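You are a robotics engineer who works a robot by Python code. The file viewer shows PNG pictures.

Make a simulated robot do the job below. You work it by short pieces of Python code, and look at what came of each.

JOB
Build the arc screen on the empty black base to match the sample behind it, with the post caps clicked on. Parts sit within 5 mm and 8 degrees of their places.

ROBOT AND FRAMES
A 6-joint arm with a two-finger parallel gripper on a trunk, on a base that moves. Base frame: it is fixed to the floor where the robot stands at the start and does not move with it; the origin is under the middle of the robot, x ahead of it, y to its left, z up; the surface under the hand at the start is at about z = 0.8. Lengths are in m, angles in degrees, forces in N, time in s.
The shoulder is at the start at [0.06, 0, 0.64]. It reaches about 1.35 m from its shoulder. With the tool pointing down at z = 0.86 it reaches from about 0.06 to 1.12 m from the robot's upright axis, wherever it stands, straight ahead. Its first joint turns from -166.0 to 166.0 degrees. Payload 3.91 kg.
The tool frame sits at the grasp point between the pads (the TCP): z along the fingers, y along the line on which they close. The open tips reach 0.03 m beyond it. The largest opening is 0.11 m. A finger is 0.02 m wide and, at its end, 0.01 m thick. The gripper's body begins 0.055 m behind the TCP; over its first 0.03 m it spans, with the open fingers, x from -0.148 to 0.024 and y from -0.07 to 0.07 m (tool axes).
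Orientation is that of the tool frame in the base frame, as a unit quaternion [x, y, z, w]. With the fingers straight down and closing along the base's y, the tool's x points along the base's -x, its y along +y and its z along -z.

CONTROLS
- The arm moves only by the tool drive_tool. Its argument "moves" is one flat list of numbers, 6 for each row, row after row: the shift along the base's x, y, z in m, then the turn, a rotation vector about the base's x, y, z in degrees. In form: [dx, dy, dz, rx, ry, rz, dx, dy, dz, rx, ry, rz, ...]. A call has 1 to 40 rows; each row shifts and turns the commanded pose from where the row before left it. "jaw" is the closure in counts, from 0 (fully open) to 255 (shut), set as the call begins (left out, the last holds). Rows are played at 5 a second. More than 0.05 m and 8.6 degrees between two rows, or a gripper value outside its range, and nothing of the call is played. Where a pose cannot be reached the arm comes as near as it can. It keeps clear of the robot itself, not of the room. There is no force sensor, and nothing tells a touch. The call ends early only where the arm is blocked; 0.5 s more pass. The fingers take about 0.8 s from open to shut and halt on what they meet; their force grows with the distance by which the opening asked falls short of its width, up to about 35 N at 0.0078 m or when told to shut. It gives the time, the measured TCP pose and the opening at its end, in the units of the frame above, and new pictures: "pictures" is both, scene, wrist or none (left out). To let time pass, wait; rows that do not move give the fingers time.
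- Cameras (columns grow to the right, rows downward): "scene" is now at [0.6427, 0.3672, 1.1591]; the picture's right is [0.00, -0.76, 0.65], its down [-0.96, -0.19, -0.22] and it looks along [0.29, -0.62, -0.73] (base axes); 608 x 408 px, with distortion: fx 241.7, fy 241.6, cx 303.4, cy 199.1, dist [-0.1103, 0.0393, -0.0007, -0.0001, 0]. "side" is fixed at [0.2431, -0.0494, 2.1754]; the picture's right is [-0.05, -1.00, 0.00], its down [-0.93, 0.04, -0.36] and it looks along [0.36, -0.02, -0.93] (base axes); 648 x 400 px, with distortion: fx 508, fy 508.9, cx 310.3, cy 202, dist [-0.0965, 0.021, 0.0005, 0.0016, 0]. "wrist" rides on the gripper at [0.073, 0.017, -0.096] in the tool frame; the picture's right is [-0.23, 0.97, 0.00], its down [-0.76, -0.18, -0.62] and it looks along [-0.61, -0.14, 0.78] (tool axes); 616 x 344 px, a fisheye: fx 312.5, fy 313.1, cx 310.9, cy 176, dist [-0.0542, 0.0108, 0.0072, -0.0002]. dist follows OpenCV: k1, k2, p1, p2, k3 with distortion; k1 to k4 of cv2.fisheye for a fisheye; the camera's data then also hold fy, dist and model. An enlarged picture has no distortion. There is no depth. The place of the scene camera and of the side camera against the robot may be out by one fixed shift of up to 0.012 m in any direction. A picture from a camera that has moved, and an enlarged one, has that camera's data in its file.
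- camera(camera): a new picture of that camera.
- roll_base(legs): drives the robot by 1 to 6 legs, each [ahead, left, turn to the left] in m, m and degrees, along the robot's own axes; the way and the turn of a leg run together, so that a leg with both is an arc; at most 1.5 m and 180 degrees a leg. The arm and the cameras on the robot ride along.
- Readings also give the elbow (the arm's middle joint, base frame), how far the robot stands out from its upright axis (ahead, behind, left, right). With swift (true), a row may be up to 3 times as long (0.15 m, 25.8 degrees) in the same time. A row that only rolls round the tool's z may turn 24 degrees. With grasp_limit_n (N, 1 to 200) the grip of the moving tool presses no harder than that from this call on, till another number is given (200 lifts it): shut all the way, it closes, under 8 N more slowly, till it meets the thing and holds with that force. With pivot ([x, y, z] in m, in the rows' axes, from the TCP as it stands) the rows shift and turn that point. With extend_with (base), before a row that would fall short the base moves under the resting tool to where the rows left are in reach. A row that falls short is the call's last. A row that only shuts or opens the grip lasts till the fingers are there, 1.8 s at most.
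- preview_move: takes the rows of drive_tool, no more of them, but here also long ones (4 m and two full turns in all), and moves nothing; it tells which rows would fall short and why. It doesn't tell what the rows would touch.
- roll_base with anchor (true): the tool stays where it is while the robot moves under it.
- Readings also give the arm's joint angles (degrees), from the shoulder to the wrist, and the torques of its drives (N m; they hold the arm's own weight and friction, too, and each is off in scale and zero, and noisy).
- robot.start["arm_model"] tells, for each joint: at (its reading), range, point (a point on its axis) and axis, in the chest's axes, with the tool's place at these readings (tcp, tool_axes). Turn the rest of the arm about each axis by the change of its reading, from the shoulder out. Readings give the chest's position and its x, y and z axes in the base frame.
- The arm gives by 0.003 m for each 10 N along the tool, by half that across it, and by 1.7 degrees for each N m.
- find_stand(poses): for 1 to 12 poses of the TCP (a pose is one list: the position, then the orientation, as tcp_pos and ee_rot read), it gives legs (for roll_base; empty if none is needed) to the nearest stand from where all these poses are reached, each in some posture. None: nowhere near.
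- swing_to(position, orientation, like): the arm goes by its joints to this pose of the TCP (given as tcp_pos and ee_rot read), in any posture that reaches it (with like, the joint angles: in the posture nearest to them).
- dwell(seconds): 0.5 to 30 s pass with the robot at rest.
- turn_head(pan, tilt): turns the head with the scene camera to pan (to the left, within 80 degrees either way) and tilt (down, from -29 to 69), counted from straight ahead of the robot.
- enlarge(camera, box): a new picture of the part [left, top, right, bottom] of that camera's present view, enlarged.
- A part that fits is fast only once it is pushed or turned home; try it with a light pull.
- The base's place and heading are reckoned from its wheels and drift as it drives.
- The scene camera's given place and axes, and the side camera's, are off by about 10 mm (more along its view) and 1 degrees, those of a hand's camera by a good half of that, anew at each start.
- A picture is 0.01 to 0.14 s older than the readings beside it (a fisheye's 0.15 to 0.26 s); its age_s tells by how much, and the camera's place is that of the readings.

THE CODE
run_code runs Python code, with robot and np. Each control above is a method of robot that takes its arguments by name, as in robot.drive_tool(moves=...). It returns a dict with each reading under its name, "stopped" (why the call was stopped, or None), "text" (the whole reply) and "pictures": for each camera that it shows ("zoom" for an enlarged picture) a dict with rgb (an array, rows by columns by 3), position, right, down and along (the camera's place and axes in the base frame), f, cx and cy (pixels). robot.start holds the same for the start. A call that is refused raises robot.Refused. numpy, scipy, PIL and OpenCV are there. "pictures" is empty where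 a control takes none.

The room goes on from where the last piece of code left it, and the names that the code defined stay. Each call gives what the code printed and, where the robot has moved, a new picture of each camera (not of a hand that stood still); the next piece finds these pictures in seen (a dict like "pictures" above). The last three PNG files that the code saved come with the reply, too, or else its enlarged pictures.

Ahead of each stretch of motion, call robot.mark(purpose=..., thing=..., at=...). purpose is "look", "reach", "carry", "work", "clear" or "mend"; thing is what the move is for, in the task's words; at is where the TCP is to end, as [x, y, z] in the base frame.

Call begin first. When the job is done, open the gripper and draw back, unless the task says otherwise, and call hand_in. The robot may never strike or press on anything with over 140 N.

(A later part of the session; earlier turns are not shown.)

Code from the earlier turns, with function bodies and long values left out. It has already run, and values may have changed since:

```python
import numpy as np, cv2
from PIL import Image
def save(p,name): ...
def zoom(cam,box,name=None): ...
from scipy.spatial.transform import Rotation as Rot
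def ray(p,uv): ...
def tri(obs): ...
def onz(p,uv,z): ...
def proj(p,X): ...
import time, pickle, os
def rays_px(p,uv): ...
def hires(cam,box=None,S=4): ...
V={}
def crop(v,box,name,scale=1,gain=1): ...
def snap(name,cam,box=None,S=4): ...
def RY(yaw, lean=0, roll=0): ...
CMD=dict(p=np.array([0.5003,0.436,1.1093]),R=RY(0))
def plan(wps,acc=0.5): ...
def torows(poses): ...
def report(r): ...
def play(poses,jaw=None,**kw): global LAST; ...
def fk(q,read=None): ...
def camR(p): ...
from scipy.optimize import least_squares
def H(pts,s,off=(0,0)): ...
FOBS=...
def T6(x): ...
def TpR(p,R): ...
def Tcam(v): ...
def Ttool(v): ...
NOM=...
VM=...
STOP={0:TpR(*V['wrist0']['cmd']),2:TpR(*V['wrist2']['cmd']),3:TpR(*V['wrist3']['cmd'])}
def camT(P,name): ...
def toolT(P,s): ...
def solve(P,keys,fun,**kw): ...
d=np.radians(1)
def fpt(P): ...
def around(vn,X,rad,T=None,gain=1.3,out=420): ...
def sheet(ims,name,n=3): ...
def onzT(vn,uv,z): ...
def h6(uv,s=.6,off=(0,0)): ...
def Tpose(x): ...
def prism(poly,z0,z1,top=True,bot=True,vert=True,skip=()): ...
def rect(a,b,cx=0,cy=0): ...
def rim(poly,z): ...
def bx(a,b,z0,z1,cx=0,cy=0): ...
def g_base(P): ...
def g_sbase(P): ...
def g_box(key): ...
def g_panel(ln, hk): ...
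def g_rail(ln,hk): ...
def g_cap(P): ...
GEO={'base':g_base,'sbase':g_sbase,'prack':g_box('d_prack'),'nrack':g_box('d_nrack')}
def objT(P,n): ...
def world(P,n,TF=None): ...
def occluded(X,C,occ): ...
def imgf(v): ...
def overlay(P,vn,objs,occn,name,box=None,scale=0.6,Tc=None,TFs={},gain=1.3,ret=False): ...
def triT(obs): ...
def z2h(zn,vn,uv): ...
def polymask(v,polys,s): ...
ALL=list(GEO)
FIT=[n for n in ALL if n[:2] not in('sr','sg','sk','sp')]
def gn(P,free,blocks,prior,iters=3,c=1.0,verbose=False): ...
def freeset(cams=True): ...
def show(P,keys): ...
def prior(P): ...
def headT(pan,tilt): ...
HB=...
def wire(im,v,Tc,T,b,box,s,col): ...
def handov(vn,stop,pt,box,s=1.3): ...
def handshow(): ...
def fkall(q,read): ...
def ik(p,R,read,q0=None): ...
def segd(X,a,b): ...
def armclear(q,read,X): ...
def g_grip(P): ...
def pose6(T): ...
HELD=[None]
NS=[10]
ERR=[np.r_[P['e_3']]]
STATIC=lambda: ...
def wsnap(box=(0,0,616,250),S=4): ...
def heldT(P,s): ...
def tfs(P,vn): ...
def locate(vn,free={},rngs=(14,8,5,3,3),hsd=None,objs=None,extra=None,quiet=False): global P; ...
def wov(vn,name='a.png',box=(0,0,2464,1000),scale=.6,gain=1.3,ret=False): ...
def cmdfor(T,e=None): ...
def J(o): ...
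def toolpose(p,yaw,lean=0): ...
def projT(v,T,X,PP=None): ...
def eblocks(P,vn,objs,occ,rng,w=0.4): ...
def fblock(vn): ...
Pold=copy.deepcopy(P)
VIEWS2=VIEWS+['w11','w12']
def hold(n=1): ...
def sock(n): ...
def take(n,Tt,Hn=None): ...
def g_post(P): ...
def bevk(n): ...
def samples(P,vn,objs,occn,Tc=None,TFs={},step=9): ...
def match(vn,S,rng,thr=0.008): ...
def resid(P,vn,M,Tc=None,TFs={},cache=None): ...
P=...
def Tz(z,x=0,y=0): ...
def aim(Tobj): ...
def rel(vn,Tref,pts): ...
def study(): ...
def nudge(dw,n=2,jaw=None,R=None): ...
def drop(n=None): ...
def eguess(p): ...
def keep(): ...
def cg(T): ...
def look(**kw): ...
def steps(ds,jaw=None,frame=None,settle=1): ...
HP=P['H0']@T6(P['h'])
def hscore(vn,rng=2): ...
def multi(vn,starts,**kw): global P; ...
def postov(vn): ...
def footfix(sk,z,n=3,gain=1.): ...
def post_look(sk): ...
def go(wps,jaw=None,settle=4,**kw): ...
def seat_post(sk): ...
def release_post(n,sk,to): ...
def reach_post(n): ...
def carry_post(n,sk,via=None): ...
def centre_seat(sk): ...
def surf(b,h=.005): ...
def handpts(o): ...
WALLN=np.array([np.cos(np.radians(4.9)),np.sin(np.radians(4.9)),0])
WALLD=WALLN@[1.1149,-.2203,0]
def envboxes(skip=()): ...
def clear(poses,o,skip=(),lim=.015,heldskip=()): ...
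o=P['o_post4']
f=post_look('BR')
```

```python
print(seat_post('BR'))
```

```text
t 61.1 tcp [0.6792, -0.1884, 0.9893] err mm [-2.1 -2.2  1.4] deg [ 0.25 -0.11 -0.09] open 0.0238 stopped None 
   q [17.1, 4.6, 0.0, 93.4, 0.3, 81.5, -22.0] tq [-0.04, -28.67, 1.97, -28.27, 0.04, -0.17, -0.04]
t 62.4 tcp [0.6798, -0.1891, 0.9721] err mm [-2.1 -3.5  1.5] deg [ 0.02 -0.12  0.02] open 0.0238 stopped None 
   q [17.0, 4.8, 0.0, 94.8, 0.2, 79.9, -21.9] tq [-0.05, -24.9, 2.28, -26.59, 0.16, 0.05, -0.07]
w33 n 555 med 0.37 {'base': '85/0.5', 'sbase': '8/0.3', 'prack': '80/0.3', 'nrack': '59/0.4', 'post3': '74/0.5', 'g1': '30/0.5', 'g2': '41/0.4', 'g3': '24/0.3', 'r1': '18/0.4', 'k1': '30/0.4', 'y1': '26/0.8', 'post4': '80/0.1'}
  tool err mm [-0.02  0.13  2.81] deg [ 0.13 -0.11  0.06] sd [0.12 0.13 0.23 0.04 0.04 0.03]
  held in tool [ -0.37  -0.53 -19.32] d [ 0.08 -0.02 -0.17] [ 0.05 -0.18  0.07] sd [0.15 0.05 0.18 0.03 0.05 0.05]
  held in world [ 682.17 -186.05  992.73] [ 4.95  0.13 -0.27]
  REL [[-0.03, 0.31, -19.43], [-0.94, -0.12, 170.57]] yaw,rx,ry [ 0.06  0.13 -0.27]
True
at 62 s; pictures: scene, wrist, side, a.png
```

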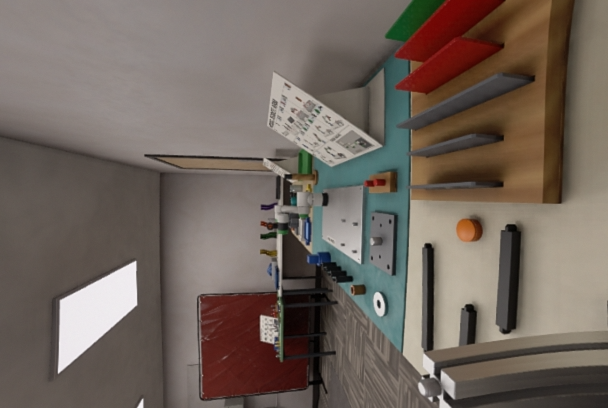

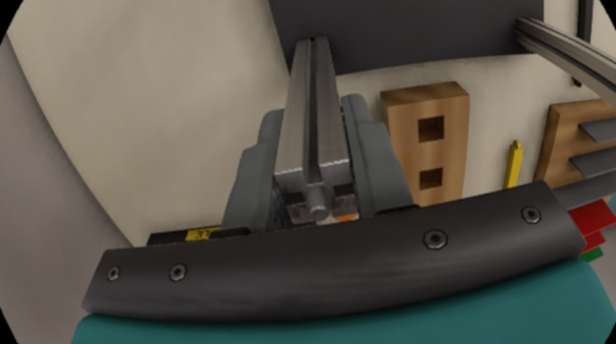

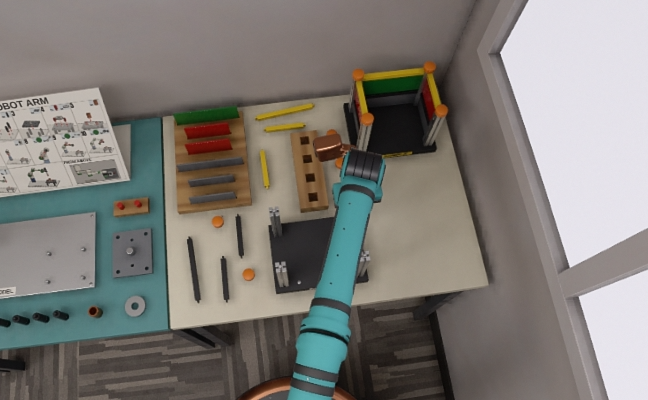

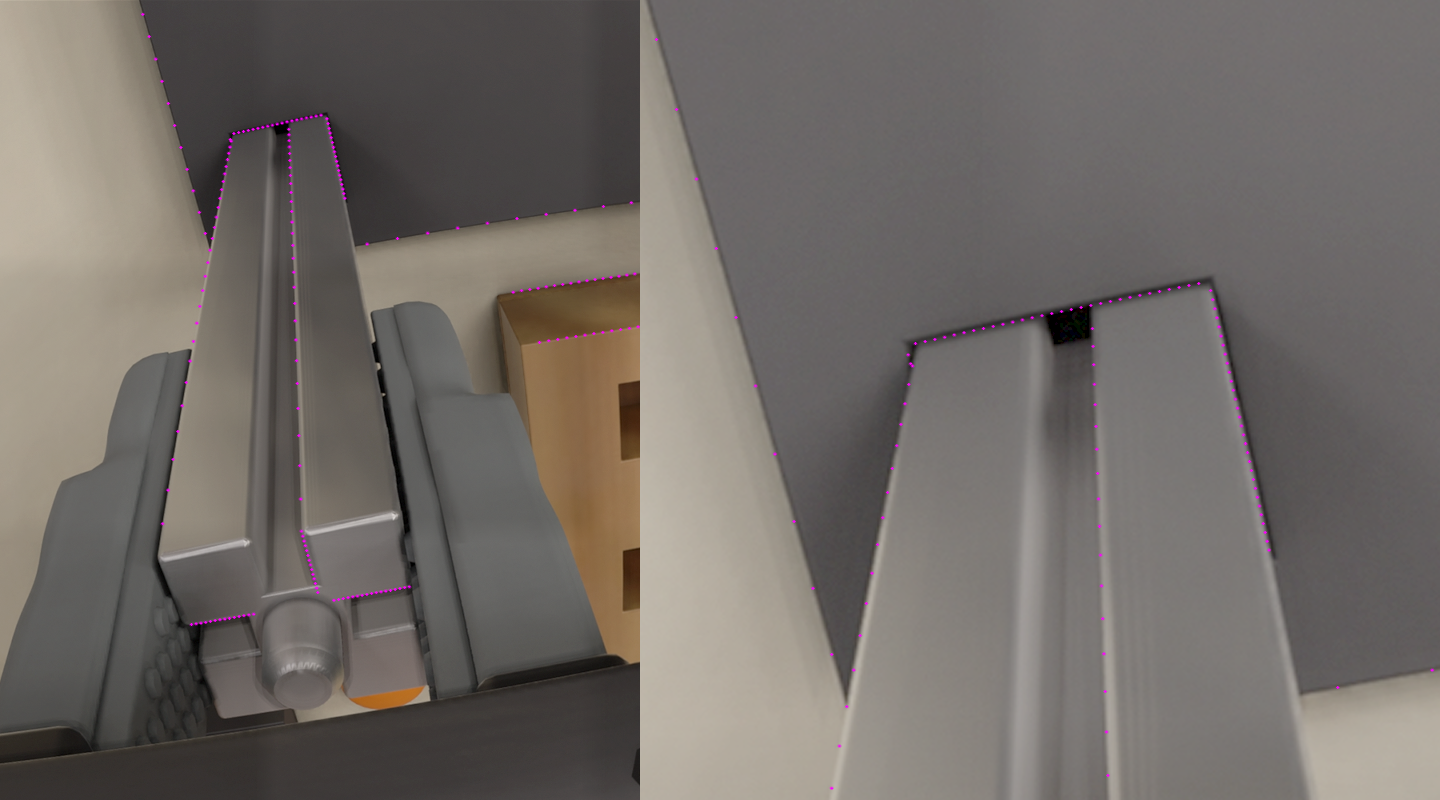

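```python
release_post('post4','BR',None)
POST=dict(FL='post1',FR='post2',BL='post3',BR='post4')
o=P['o_g1']
robot.mark(purpose='reach',thing='short grey panel',at=[o[0],o[1]-.025,.88])
w=[dict(p=np.r_[CMD['p'][:2],1.07],b=.025,v=.2),dict(p=[.68,-.125,1.075],R=RY(35))]
print(clear(plan(w),.05))
r=go(w)
ERR[0]=eguess(CMD['p'])
vn=look(free={'o_post3':range(6),'o_post4':range(6)});keep();wov(vn)
for k,n in POST.items(): print(k,(np.linalg.inv(sock(k))@objT(P,n))[:3,3]*1000)
snap('side5','side',[250,120,420,300],6)
crop(V['side5'],[1500,720,2520,1800],'b.png',1,1.3)
```

```text
t 63.0 tcp [0.6788, -0.1885, 0.9707] err mm [-3.1 -2.9  0.1] deg [ 0.01 -0.01  0.02] open 0.0499 stopped None 
   q [17.0, 4.8, 0.0, 95.1, 0.2, 79.7, -21.9] tq [1.17, -27.81, 2.48, -27.34, 0.27, -0.07, -0.11]
{'fing-post4': (12.5, 0.33)}
t 65.6 tcp [0.6791, -0.1266, 1.0761] err mm [-0.9 -1.6  1.1] deg [-0.25  0.04 -0.31] open 0.0499 stopped None 
   q [11.5, 3.3, 0.0, 85.7, -0.2, 90.7, -46.3] tq [0.79, -25.48, 2.04, -27.14, 0.23, 0.02, 0.03]
w34 n 899 med 0.33 {'base': '74/0.7', 'sbase': '86/0.3', 'prack': '108/0.2', 'nrack': '45/0.2', 'post1': '3/0.5', 'cap1': '1/0.4', 'scap1': '2/1.1', 'cap2': '24/0.4', 'scap2': '24/0.9', 'post3': '134/0.3', 'post4': '136/0.2', 'k1': '34/0.1', 'k2': '71/0.9', 'k3': '70/0.4', 'y1': '41/0.2', 'sy2': '46/0.7'}
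  tool err mm [0.2  0.37 1.31] deg [-0.06  0.07 -0.13] sd [0.18 0.18 0.12 0.03 0.04 0.02]
o_post3 [666.14  13.34 992.43] [ 4.99 -0.07  0.08]
o_post4 [ 683.28 -185.51  991.12] [ 5.06  0.01 -0.04]
FL [  0.    0.  170.4]
FR [  0.   -0.  170.4]
BL [  0.0825  -0.0913 170.2731]
BR [  0.2063   0.323  168.9555]
at 66 s; pictures: scene, wrist, side, a.png, b.png
```

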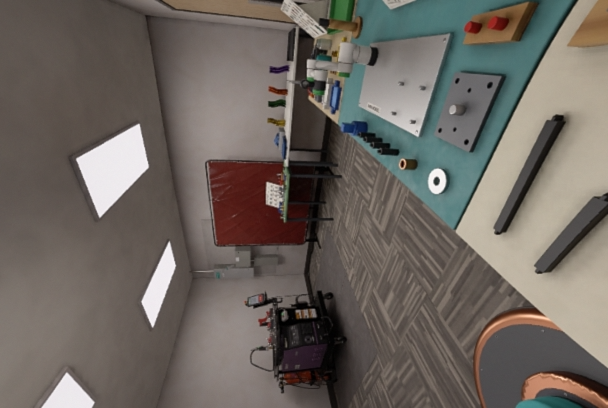

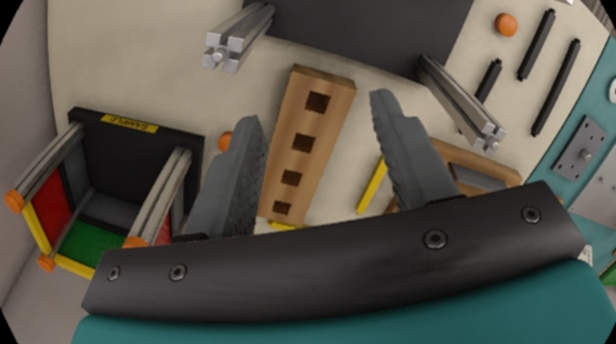

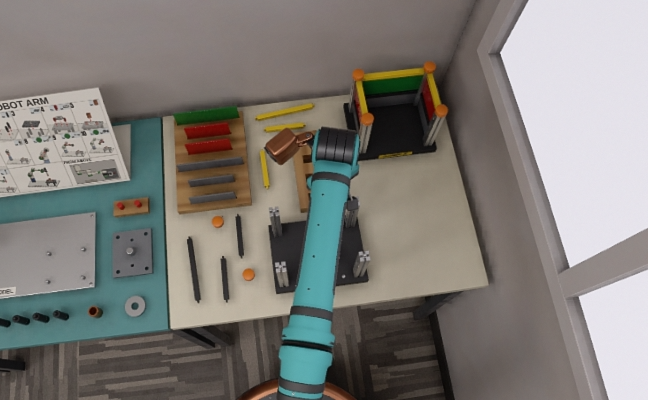

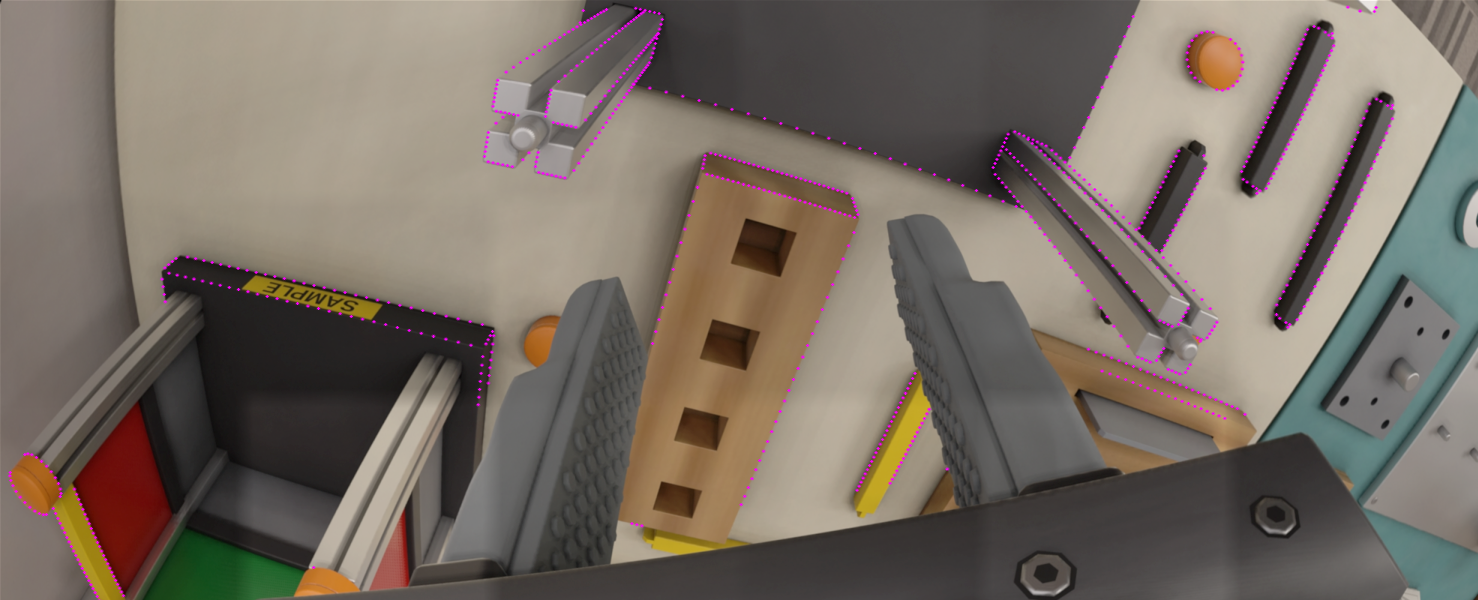

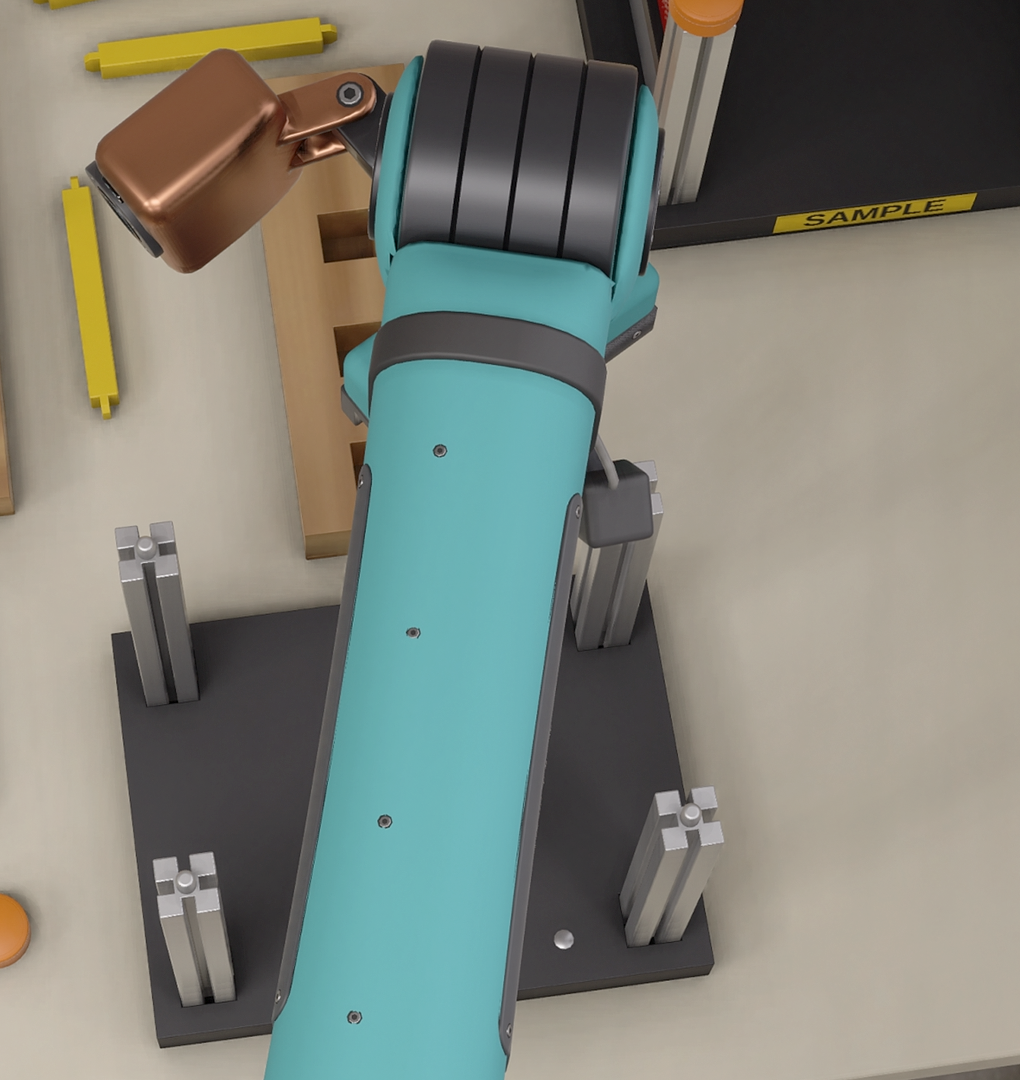

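```python
for i in range(1,5): GEO['rpost%d'%i]=g_post;P['o_rpost%d'%i]=Pold['o_post%d'%i].copy()
PO=['post%d'%i for i in range(1,5)];RP=['rpost%d'%i for i in range(1,5)]
def setscene(vn,placed,rack):
    V[vn]['objs']=[n for n in FIT if n not in PO]+PO[:placed]+RP[rack:]
    V[vn]['occ']=[n for n in ALL if n not in PO]+PO[:placed]+RP[rack:]
for v_ in VIEWS2: setscene(v_,0,0)
for v_,a,b in(('w16',0,1),('w21',1,1),('w25',1,2),('w26',1,2),('w28',2,3),('w29',2,3),('w32',3,4),('w33',3,4),('w34',4,4),('side5',4,4)): setscene(v_,a,b)
VM['side5']=('side',None)
V['side5']['mask']=polymask(V['side5'],[[(1500+x,720+y) for x,y in p] for p in [[(85,40),(240,40),(420,30),(665,50),(665,330),(610,370),(620,455),(670,455),(670,550),(585,555),(505,1080),(260,1080),(365,430),(335,410),(345,340),(380,300),(370,160),(190,280),(85,170)]]],1.)
HT={}
for v_ in('w16','w25','w26','w28','w29','w32','w33'): HT[v_]=HP.copy()
def eblocks(P,vn,rng,w=0.4):
    m,s=VM[vn];TF={};occ=list(V[vn]['occ'])
    if 'open' in V[vn]: P['open']=np.array([V[vn]['open']]);TF={'grip':toolT(P,s)};occ+=['grip']
    if V[vn].get('held'): h=V[vn]['held'];TF[h]=toolT(P,s)@V[vn].get('Th',HP);occ+=[h]
    M=match(vn,samples(P,vn,V[vn]['objs'],occ,TFs=TF),rng)
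    return [((lambda P,c,vn=vn,n=n,q=q:resid(P,vn,{n:q},cache=c)),{'m_'+m,'e_%s'%s,'o_'+n,'d','i_'+V[vn]['cam']},w*(.5 if 'post' in n and vn in('w12','w21') else 1),vn,n) for n,q in M.items()]
BAV=VIEWS2+['w16','w21','w25','w26','w28','w29','w32','w33','w34','side5']
def priorG(P):
    r=[P['m_'+m]/np.array([.015]*3+[1.2*d]*3) for m in NOM]
    r+=[(P['e_%s'%VM[v_][1]]-(np.r_[0,0,.001,0,0,0] if VM[v_][1]>11 else 0))/np.array([.001,.001,.002]+[.15*d]*3) for v_ in BAV if VM[v_][0]=='wrist']
    r.append((P['fing']-[0.009,0.03,0.055])/[.002,.0005,.0003])
    r.append([(P['o_'+n][2]-P['d_railh'][int(n[0]=='y')]-P['zt'][0])/3e-5 for n in('k1','k2','k3','y1','y2','y3')])
    r.append([(P['o_cap%d'%i][2]-P['d_cap'][1]-P['zt'][0])/3e-5 for i in range(1,5)])
    r.append([(P['o_'+n][2]-P[k][2]-P['zt'][0])/3e-5 for n,k in(('base','d_base'),('sbase','d_base'),('nrack','d_nrack'),('prack','d_prack'))])
    r.append([(P['o_%s%d'%(k,i)][2]-P['o_%s1'%k][2])/3e-5 for i in range(2,5) for k in('post','rpost')])
    r.append([(P['o_'+a][2]-P['o_'+b][2])/3e-5 for a,b in(('g1','g2'),('g1','g3'),('r1','r2'),('r1','gr'),('sy1','sy2'),('sy1','sy3'),('scap1','scap2'),('scap1','scap3'),('scap1','scap4'))])
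    r+=[(P['d_base'][3:5]-[.07,.1])/1e-6,P['i_wrist']/.002,P['i_scene']/.002,P['i_side']/.002]
    r+=[P['o_'+n][4:]/(.2*d) for n in PO]
    return np.concatenate(r)
P['o_post4'][2]=P['o_post1'][2]
t=time.time()
for rng,cc in((4,1),(3,.7),(3,.6)):
    B=sum([eblocks(P,v_,rng) for v_ in BAV],[])+[fblock(v) for v in FOBS]
    F=freeset();F={k:v for k,v in F.items() if k[0]!='e'};F.update({'e_%s'%VM[v_][1]:range(6) for v_ in BAV if VM[v_][0]=='wrist'})
    F.update({'i_'+c_:range(4) for c_ in('wrist','scene','side')});F['d_bev']=[0,1];F['d_post']=[1];F.update({'o_'+n:range(6) for n in RP})
    P=gn(P,F,B,priorG,iters=1,c=cc);print(len(gn.res),np.median(np.abs(gn.res)),time.time()-t)
show(P,[k for k in F if k[0]!='o' or k[2:] in PO+['base','g1']])
for k,n in POST.items(): print(k,(np.linalg.inv(sock(k))@objT(P,n))[:3,3]*1000)
for v_ in BAV: print(v_,np.median(np.abs(np.concatenate([b[0](P,{}) for b in B if b[3]==v_]))).round(2),end='; ')
overlay(P,'side5',V['side5']['objs'],V['side5']['occ'],'a.png',[1560,1180,2300,1800],1.8)
```

```text
16384 0.26464179623884704 11.2090585231781
16399 0.25677146749882734 19.682414531707764
16401 0.24682575591957534 30.59432363510132
zt [798.04]
d_base [ 94.83 124.81  23.19  70.   100.    12.31]
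d_post [12.    2.36  5.  ]
d_cap [15.94 12.87]
d_pan [ 2.05 63.88 93.94]
d_rail [ 7.01 56.4  86.21]
d_railh [13.34 13.34]
d_ten [2.45 8.  ]
d_nrack [141.82 104.76  24.44]
d_prack [119.79  39.83  34.15]
o_base [604.71 -91.9  821.24] [4.84 0.   0.  ]
o_post1 [526.29   1.57 991.13] [ 4.59 -0.01  0.02]
o_post2 [ 543.62 -197.49  991.13] [4.48 0.   0.02]
o_post3 [666.1   13.72 991.14] [5.02 0.02 0.06]
o_post4 [ 683.12 -185.41  991.13] [ 4.86  0.   -0.03]
o_g1 [769.34 192.58 862.28] [ 4.87  0.   -0.34]
m_wrist [-2.64  5.28  5.61] [ 0.22 -0.24 -0.29]
m_sceneA [-12.61   8.43 -15.31] [-0.49  0.31 -0.84]
m_sceneB [ -7.62   3.42 -13.21] [-0.53  0.42 -0.69]
m_side [ 1.55 10.46 14.57] [-0.34  0.19  0.23]
fing [ 9.22 30.   55.04]
e_0 [ 0.07  0.69 -1.27] [-0.03 -0.02  0.03]
e_2 [-0.72 -0.15  1.41] [-0.01  0.06 -0.09]
e_3 [ 0.15 -1.4  -1.17] [-0.07  0.06 -0.11]
e_11 [-0.04 -0.15 -0.99] [-0.1   0.06 -0.11]
e_12 [ 0.21  1.14 -0.95] [-0.09 -0.12 -0.23]
e_16 [-0.2   0.05  0.98] [0.24 0.11 0.24]
e_21 [-0.01  0.17  3.11] [ 0.03 -0.07  0.12]
e_25 [ 0.07 -0.3   0.64] [ 0.04 -0.09  0.16]
e_26 [0.4  0.01 2.02] [-0.06  0.22  0.13]
e_28 [ 0.29 -0.46  0.93] [-0.06 -0.07  0.06]
e_29 [-0.15 -0.09  2.41] [-0.05  0.    0.05]
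e_32 [0.38 0.21 0.37] [ 0.14 -0.07 -0.03]
e_33 [-0.33  0.12  2.15] [ 0.08 -0.11 -0.04]
e_34 [-0.09  0.17  0.66] [-0.08  0.01 -0.22]
i_wrist [-0.78 -1.16  0.11 -0.24]
i_scene [ 0.62 -0.55  0.65  0.41]
i_side [ 0.53 -0.99  0.55 -0.12]
d_bev [0.74 0.92]
FL [ -0.2583  -0.2504 169.8973]
FR [  0.2285  -0.0638 169.8971]
BL [  0.0785   0.0647 169.8977]
BR [  0.2429   0.2103 169.897 ]
side0 0.19; scene0 0.19; wrist0 0.26; scene2 0.44; wrist2 0.3; scene3 0.42; wrist3 0.37; w11 0.23; w12 0.32; w16 0.15; w21 0.22; w25 0.21; w26 0.22; w28 0.18; w29 0.16; w32 0.26; w33 0.27; w34 0.3; side5 0.21;
at 66 s; pictures: a.png
```

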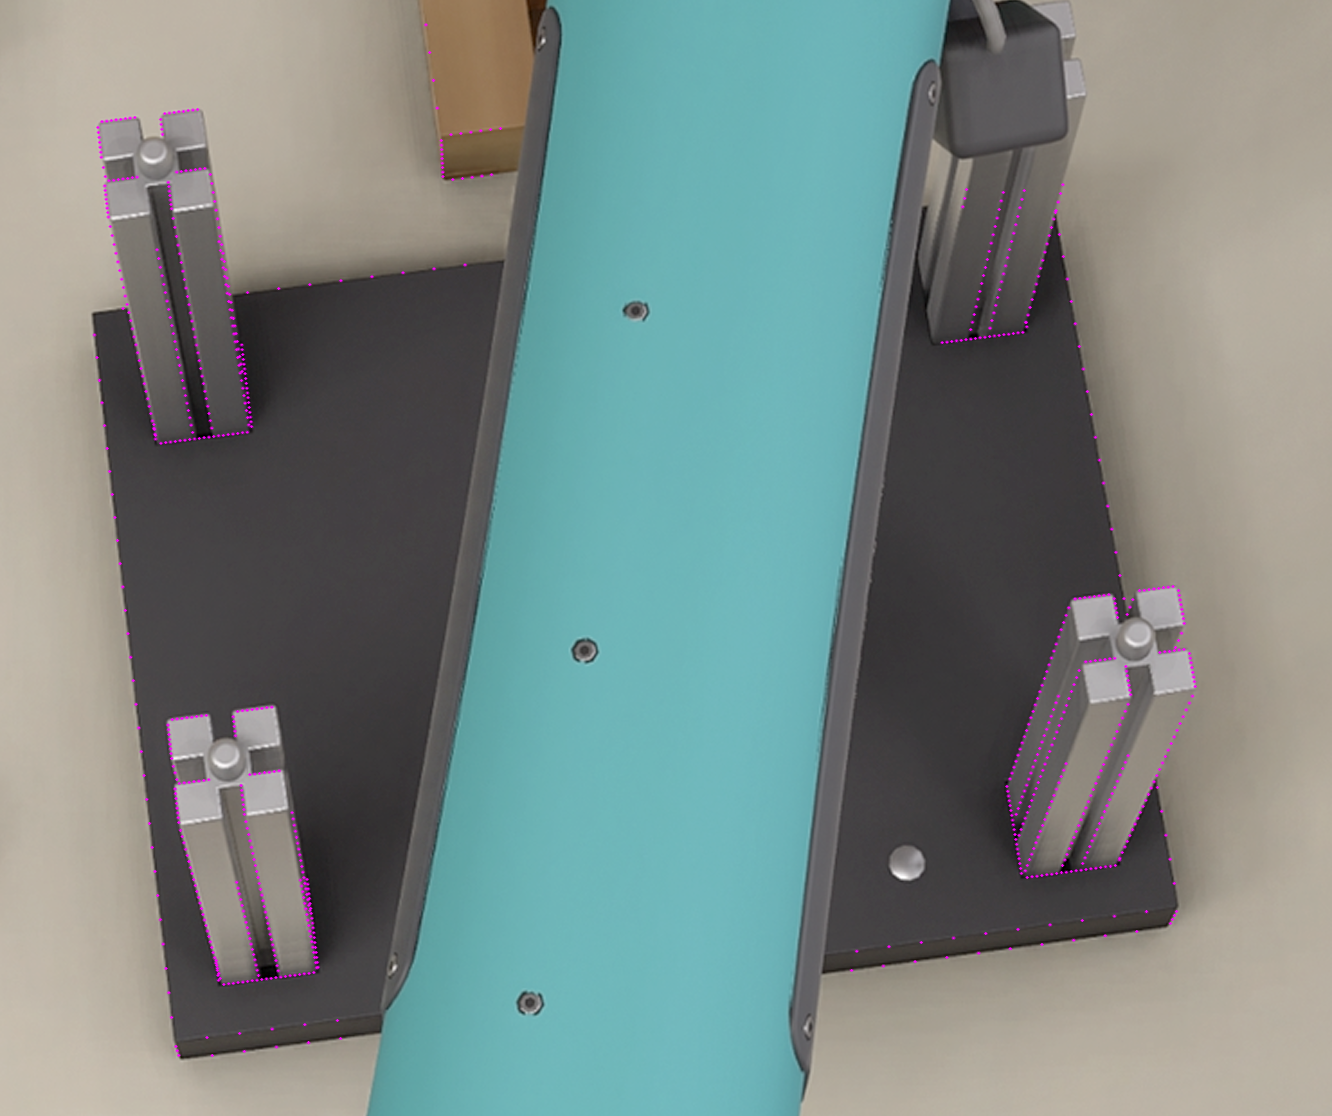

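```python
from scipy.spatial import ConvexHull
EH=[(STOP[s][:3,3].copy(),P['e_%d'%s].copy()) for s in (2,11,12,16,25,28,32,34)]
ERR[0]=P['e_34'].copy();Rb=objT(P,'base')[:3,:3]
sph=np.random.RandomState(0).randn(300,3);sph/=np.linalg.norm(sph,axis=1,keepdims=True)
def hulld(T,b,rr,pts):
    X=np.where(sph>0,b[3:]-rr,b[:3]+rr)+sph*rr;u=projT(V['side0'],camT(P,'side0'),X@T[:3,:3].T+T[:3,3]);eq=ConvexHull(u).equations
    return (np.array(pts)@eq[:,:2].T+eq[:,2]).max(1)
def offp(p,o): return np.array(p,float)+o
HO=[(0,(-40.5,-16.8),offp([(420,86),(500,83),(570,83),(583,100),(591,170),(580,190),(545,210),(500,230),(430,232),(335,150),(345,128),(385,104)],(0,1080))),
(0,(-4,29.9),offp([(400,203),(460,203),(490,235),(530,318),(520,360),(500,392),(460,395)],(0,1080))),
(11,(80,0),offp([(209,75),(225,58),(290,44),(355,32),(375,45),(392,95),(215,130),(235,185),(255,220),(275,228),(320,220),(352,213)],(1380,420))),
(34,(80,0),offp([(98,160),(100,143),(150,98),(215,51),(235,52),(252,66),(280,100),(298,172),(280,203),(200,268),(180,272),(150,240),(110,190)],(1500,720)))]
def hT(x,pt): T=headT(*pt);T[:3,3]=x[:3];return T
def fh(x): return np.r_[np.concatenate([hulld(toolT(P,s)@hT(x,pt),x[3:9],x[9],p) for s,pt,p in HO])/2,(x[9]-.006)/.002,x[1]/.003]
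s=least_squares(fh,np.r_[-.086,0,-.131,.028,-.037,0,.085,.037,.035,.006],x_scale=.001,diff_step=None,loss='soft_l1');print((s.x*1000).round(1),np.abs(s.fun).mean());XH=s.x
WO=[(34,offp([(583,500),(583,530),(592,546),(645,540),(653,530),(650,478),(630,461),(612,461)],(1500,720))),(0,offp([(174,770),(178,725),(185,708),(225,795),(265,775),(277,740)],(0,1080)))]
Tw=NOM['wrist']@T6(P['m_wrist'])
def fw(x): return np.r_[np.concatenate([hulld(toolT(P,s)@Tw,x[:6],.002,p) for s,p in WO])/2,(x[:6]-[-.011,-.011,-.025,.011,.011,-.003])/.005]
s=least_squares(fw,np.array([-.011,-.011,-.025,.011,.011,-.003]),x_scale=.001,loss='soft_l1');print((s.x*1000).round(1),np.abs(s.fun).mean());XW=s.x
X=surf(XH[3:9])@hT(XH,(80,0))[:3,:3].T+XH[:3];print('head',X.min(0),X.max(0))
X=surf(XW)@Tw[:3,:3].T+Tw[:3,3];print('wcam',X.min(0),X.max(0))
v=V['side5'];box=[1560,740,2300,1320];im=cv2.resize(v['rgb'][box[1]:box[3],box[0]:box[2]],None,fx=1.8,fy=1.8,interpolation=cv2.INTER_CUBIC);im=(255*(im/255.)**(1/1.5)).astype(np.uint8)
for T,b in((hT(XH,(80,0)),XH[3:9]),(Tw,XW),(np.eye(4),HB['wbrk']),(np.eye(4),HB['brk']),(np.eye(4),HB['body'])): wire(im,v,camT(P,'side0'),toolT(P,34)@T,b,np.array(box),1.8,(255,255,0))
Image.fromarray(im).save('a.png')
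```

```text
[ -85.7   -0.  -129.8   22.2  -34.3   -0.7   85.    33.1   38.6    8.3] 0.7635474698812514
[-10.3 -12.5 -37.2  12.7   9.9 -14.5] 1.0913966935992894
head [-0.1242  0.0159 -0.1586] [-0.0849  0.0894 -0.0813]
wcam [ 0.0644  0.003  -0.1303] [ 0.1005  0.0326 -0.0984]
at 66 s; pictures: a.png
```

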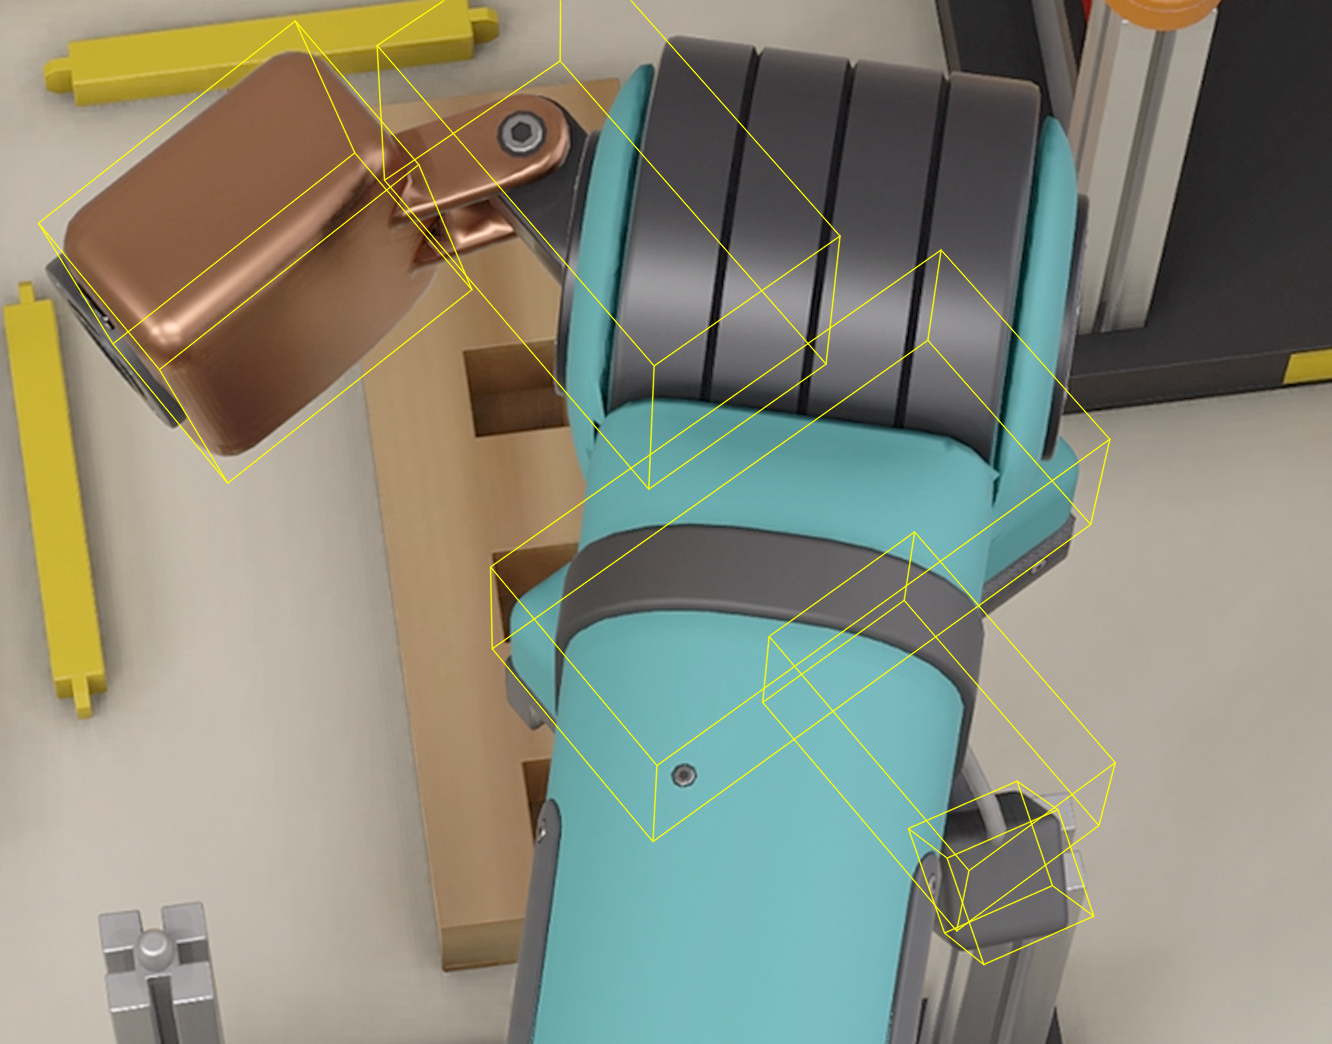

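```python
HB['head']=XH[3:9]+np.array([.002,.001,0,.006,0,0]);HB['wcam']=np.array([-.012,-.013,-.038,.013,.012,-.003])
def headT(pan,tilt):
    T=np.eye(4);T[:3,:3]=np.array([[0,0,-1],[0,1,0],[1,0,0.]])@Rot.from_euler('ZY',[pan,tilt],degrees=True).as_matrix();T[:3,3]=XH[:3];return T
HB['brk']=np.array([-.097,-.012,-.15,-.02,.022,-.114])
def Hpart(shift,depth):
    """part frame (y along it, z up, origin mid top) in the tool frame; part's -y end is the near (tool +x) end"""
    T=np.eye(4);T[:3,:3]=np.array([[0,-1,0],[-1,0,0],[0,0,-1.]]);T[:3,3]=[-shift,0,.03-depth];return T
def flat(n,flip=False):
    o=P['o_'+n].copy();o[4:]=0
    if flip: o[3]+=np.pi
    return Tpose(o)
Hn=Hpart(.025,.012);G=flat('g1')@np.linalg.inv(Hn);print(G[:3,3],np.degrees(np.arctan2(-G[1,0],-G[0,0])))
c=cg(G)
w=[dict(p=[c['p'][0]-.01,c['p'][1]-.06,1.07],R=RY(85),b=.06),dict(p=c['p']+[0,0,.09],R=c['R'],b=.04),dict(c,v=.1)]
print(clear(plan(w),.025,lim=.025))
```

```text
[0.7715 0.1677 0.8803] 94.86980810819271
{'fing-g1': (10.3, 0.98), 'fing-g2': (23.8, 1.0)}
at 66 s; pictures: none, as the robot has not moved
```

```python
robot.mark(purpose='reach',thing='short grey panel',at=list(G[:3,3]))
r=go(w,jaw=J(.025),settle=3)
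ERR[0]=eguess(CMD['p']);vn=look();keep();wov(vn)
print('panel in tool',(np.linalg.inv(toolT(P,NS[0]))@objT(P,'g1'))[:3,3]*1000)
snap('side6','side',[150,110,330,300],6)
crop(V['side6'],[900,660,1980,1800],'b.png',1,1.4)
```

```text
t 70.0 tcp [0.77, 0.1641, 0.8793] err mm [-1.6 -3.6 -0.4] deg [-0.18 -0.01 -0.13] open 0.0249 stopped None 
   q [-13.0, 14.0, 0.0, 92.9, -0.1, 72.9, -81.6] tq [0.57, -35.91, 2.13, -26.87, 0.26, 0.18, -0.06]
w35 n 580 med 0.38 {'nrack': '26/0.4', 'cap1': '46/0.3', 'cap2': '7/0.3', 'g1': '54/1.2', 'g2': '52/0.6', 'g3': '54/0.3', 'r1': '83/0.3', 'r2': '82/0.4', 'gr': '12/0.1', 'k1': '51/0.6', 'k2': '54/0.2', 'k3': '55/0.2', 'y2': '4/1.3'}
  tool err mm [ 0.05 -0.32 -0.52] deg [-0.02  0.1  -0.23] sd [0.03 0.05 0.04 0.05 0.02 0.01]
panel in tool [-25.3209   0.1877  16.8973]
at 70 s; pictures: scene, wrist, side, a.png, b.png
```

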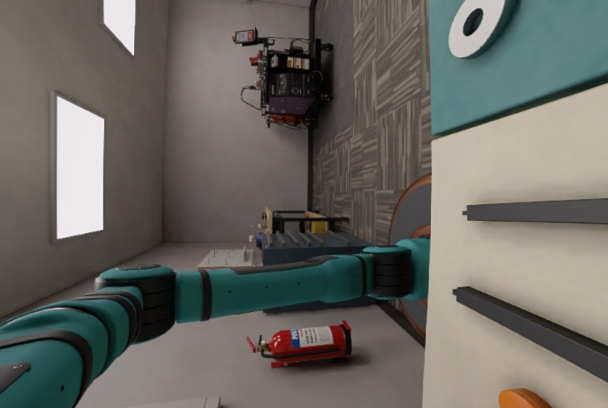

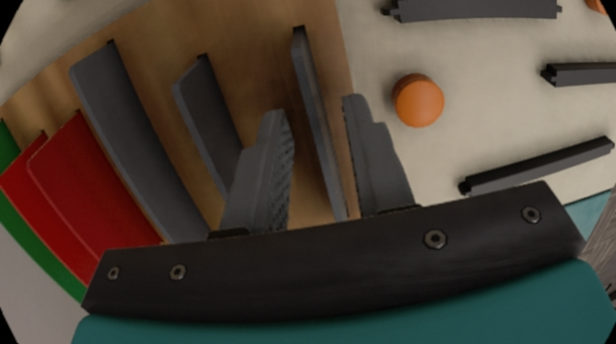

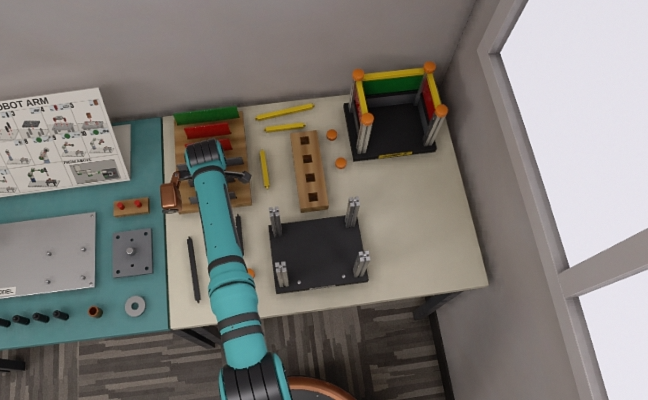

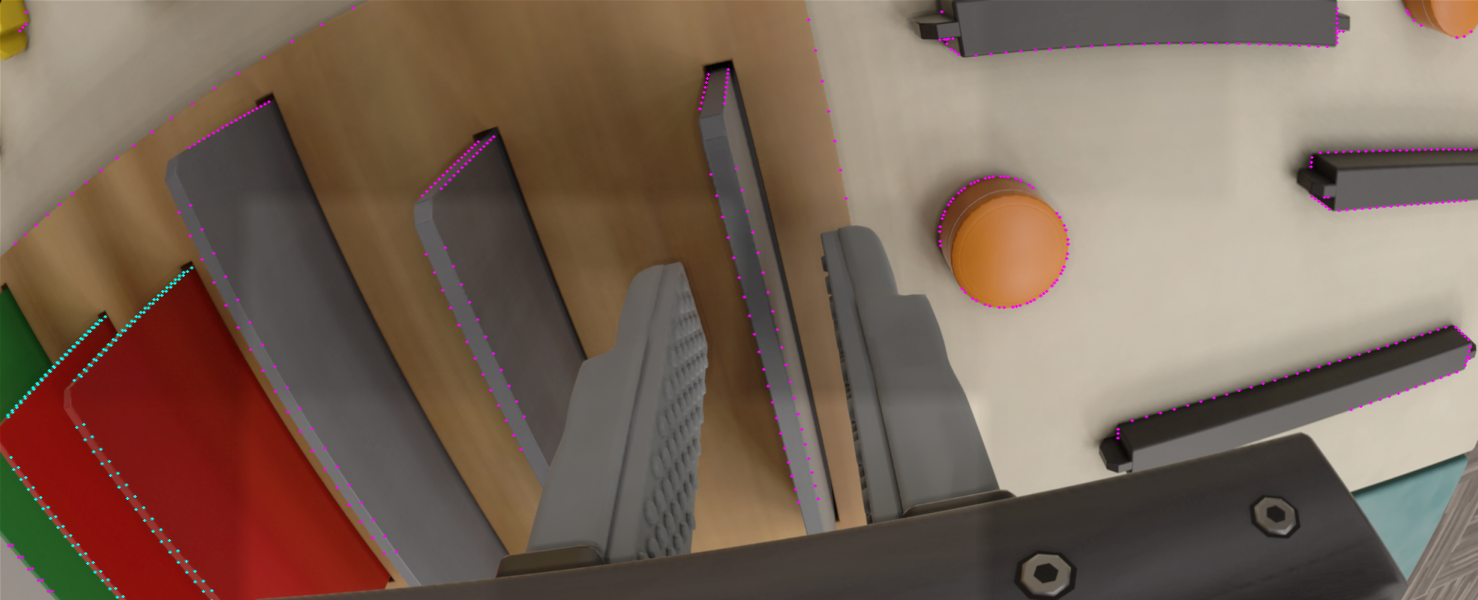

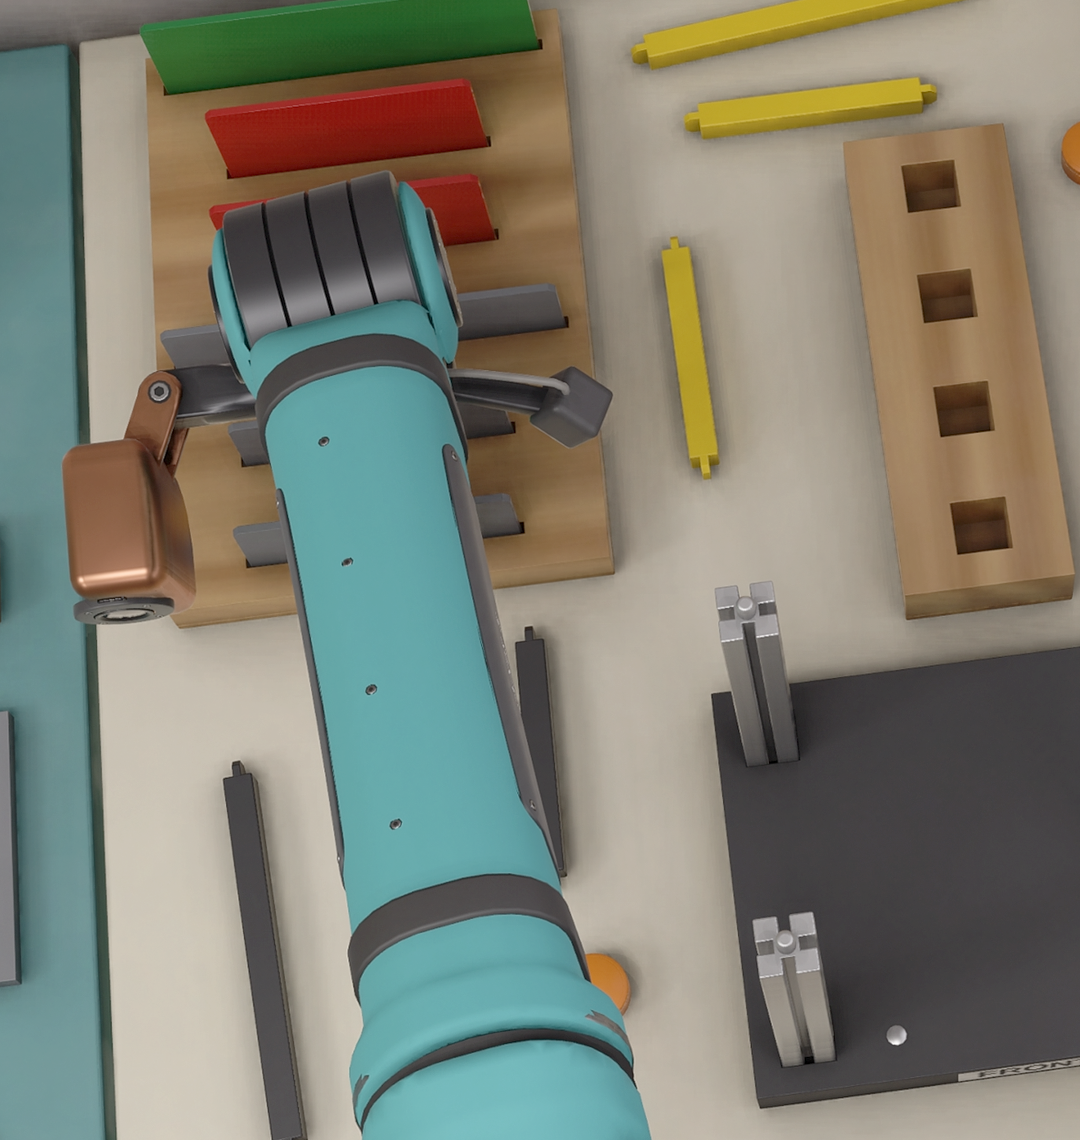

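```python
WALLS=dict(L=('post1','post3'),R=('post2','post4'),B=('post4','post3'))  # near, far
def slotT(wl):
    """frame at post-top height midway between the two slots; y from near to far"""
    A,B=[objT(P,n) for n in WALLS[wl]];u=B[:3,3]-A[:3,3];u/=np.linalg.norm(u)
    def mouth(T,u):
        k=np.abs(u@T[:3,:2]).argmax();return T[:3,3]+T[:3,k]*np.sign(u@T[:3,k])*.009
    a,b=mouth(A,u),mouth(B,-u);u=b-a
    return Tpose(np.r_[(a+b)/2,np.arctan2(-u[0],u[1]),0,0])
P['d_panh']=np.array([.06,.08])
def g_panel(ln,hk):
    def g(P):
        t=P['d_pan'][0];l=P['d_pan'][ln];h=P['d_panh'][hk];c=P['d_ch'][0]
        poly=np.array([[l,-h+c],[l,-c],[l-c,0],[-l+c,0],[-l,-c],[-l,-h+c],[-l+c,-h],[l-c,-h]])
        E=prism(poly,-t,t)[...,[2,0,1]]
        return E,[bx(t,l-c,-h,0),bx(t,l,-h+c,-c)]
    return g
P['d_ch']=np.array([.004])
for n,l,h in [('g1',1,0),('g2',1,0),('g3',2,0),('r1',1,1),('r2',1,1),('gr',2,1)]: GEO[n]=g_panel(l,h)
def size(n):
    if n[0] in 'ky': return P['d_rail'][1 if n[1]!='3' else 2]+.008,.0134
    return P['d_pan'][2 if n in('g3','gr') else 1],P['d_panh'][int(n[0]=='r' or n=='gr')]
def ends(vn,wl,quiet=False):
    n=V[vn]['held'];l,h=size(n);T=np.linalg.inv(slotT(wl))@heldT(P,VM[vn][1]);w=pose6(T)
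    a,b=[(T@[0,s*(l-.003),-h,1])[:3]*1000 for s in(-1,1)]
    if not quiet: print('  ENDS across near %.2f far %.2f | along %.2f | z near %.2f far %.2f'%(a[0],b[0],(a[1]+b[1])/2,a[2],b[2]),'yaw,pitch,roll',np.degrees(w[3:]).round(2))
    return a,b
Tt=toolT(P,NS[0])
r=play(hold(),jaw=255)
Hn=Hpart(.0253,.013);take('g1',None,Hn)
c=cg(slotT('L')@Tz(.06+.005)@np.linalg.inv(Hn));print(c['p'])
p0=CMD['p']
w=[dict(p=p0+[0,0,.024],v=.08),dict(p=p0+[0,0,.1],b=.04),dict(p=[.69,.11,1.10],R=RY(55),b=.06),dict(p=c['p']+[0,0,.022],R=c['R'],b=.012),dict(c,v=.05)]
cl=clear(plan(w),.004,lim=.012,heldskip=('nrack','table'));print(cl)
```

```text
t 70.5 tcp [0.7699, 0.1646, 0.8791] err mm [-1.7 -3.1 -0.6] deg [-0.18  0.15 -0.13] open 0.0031 stopped None 
   q [-13.1, 14.0, 0.0, 92.9, -0.1, 72.9, -81.5] tq [-0.16, -35.36, 2.6, -26.88, 0.28, 0.02, 0.01]
[0.5711 0.0055 1.0724]
{'held-post3': (2.2, 1.0), 'held-post1': (2.4, 1.0)}
at 71 s; pictures: scene, wrist, side
```

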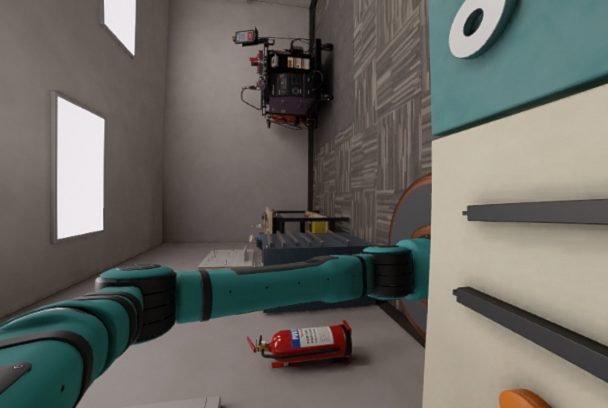

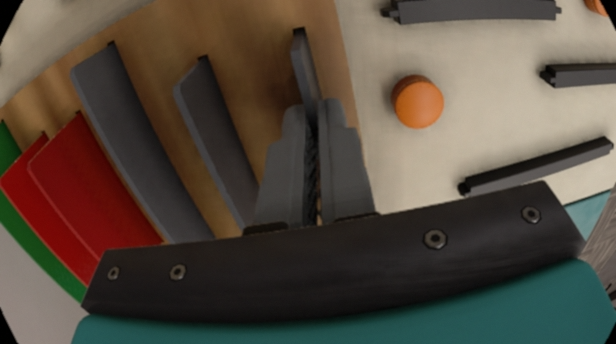

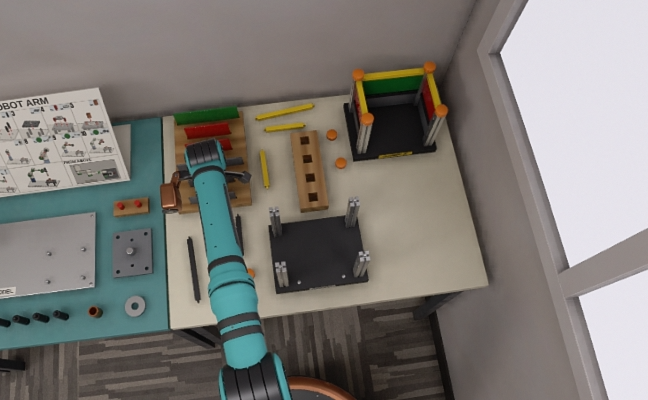

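```python
robot.mark(purpose='carry',thing='short grey panel',at=[c['p'][0],c['p'][1],.9])
r=go(w)
ERR[0]=eguess(CMD['p']);vn=wsnap()
snap(vn+'z','wrist',[270,0,370,130],6)
def partov(vn,name='a.png'): Image.fromarray(np.hstack([wov(vn,box=(1060,0,1460,520),scale=2,gain=1.6,ret=True),cv2.resize(V[vn]['rgb'][0:520,1060:1460],None,fx=2,fy=2,interpolation=cv2.INTER_CUBIC)])).save(name)
locate(vn,hsd=[.0005,.002,.002,1*d,1*d,1*d]);ends(vn,'L');partov(vn);wov(vn,'b.png')
```

```text
t 75.2 tcp [0.5704, 0.0015, 1.0752] err mm [-0.7 -4.   2.8] deg [-0.02  0.03 -0.08] open 0.0031 stopped None 
   q [-0.3, -8.3, 0.0, 98.2, -0.1, 90.1, -4.5] tq [0.36, -14.56, 2.18, -28.69, 0.14, -0.08, -0.03]
w36 n 767 med 0.26 {'base': '102/0.4', 'sbase': '23/0.3', 'prack': '30/0.1', 'nrack': '88/0.4', 'post1': '51/0.3', 'cap1': '24/0.2', 'post2': '103/0.4', 'cap2': '14/0.4', 'post3': '2/0.1', 'post4': '122/0.2', 'g2': '2/0.3', 'k1': '70/0.3', 'k2': '35/0.1', 'k3': '48/0.1', 'g1': '53/0.3'}
  tool err mm [ 0.73 -1.28  0.52] deg [ 0.12  0.07 -0.06] sd [0.08 0.07 0.09 0.02 0.02 0.01]
  held in tool [-25.62  -0.36  17.27] d [ 0.36  0.32 -0.27] [ 0.81 -0.1   0.18] sd [0.26 0.38 1.51 0.23 0.12 0.21]
  held in world [ 597.34    5.99 1055.6 ] [-84.99   0.78  -0.08]
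  ENDS across near 1.81 far 1.76 | along 1.81 | z near 3.64 far 5.29 yaw,pitch,roll [ 0.02  0.78 -0.08]
at 75 s; pictures: scene, wrist, side, a.png, b.png
```

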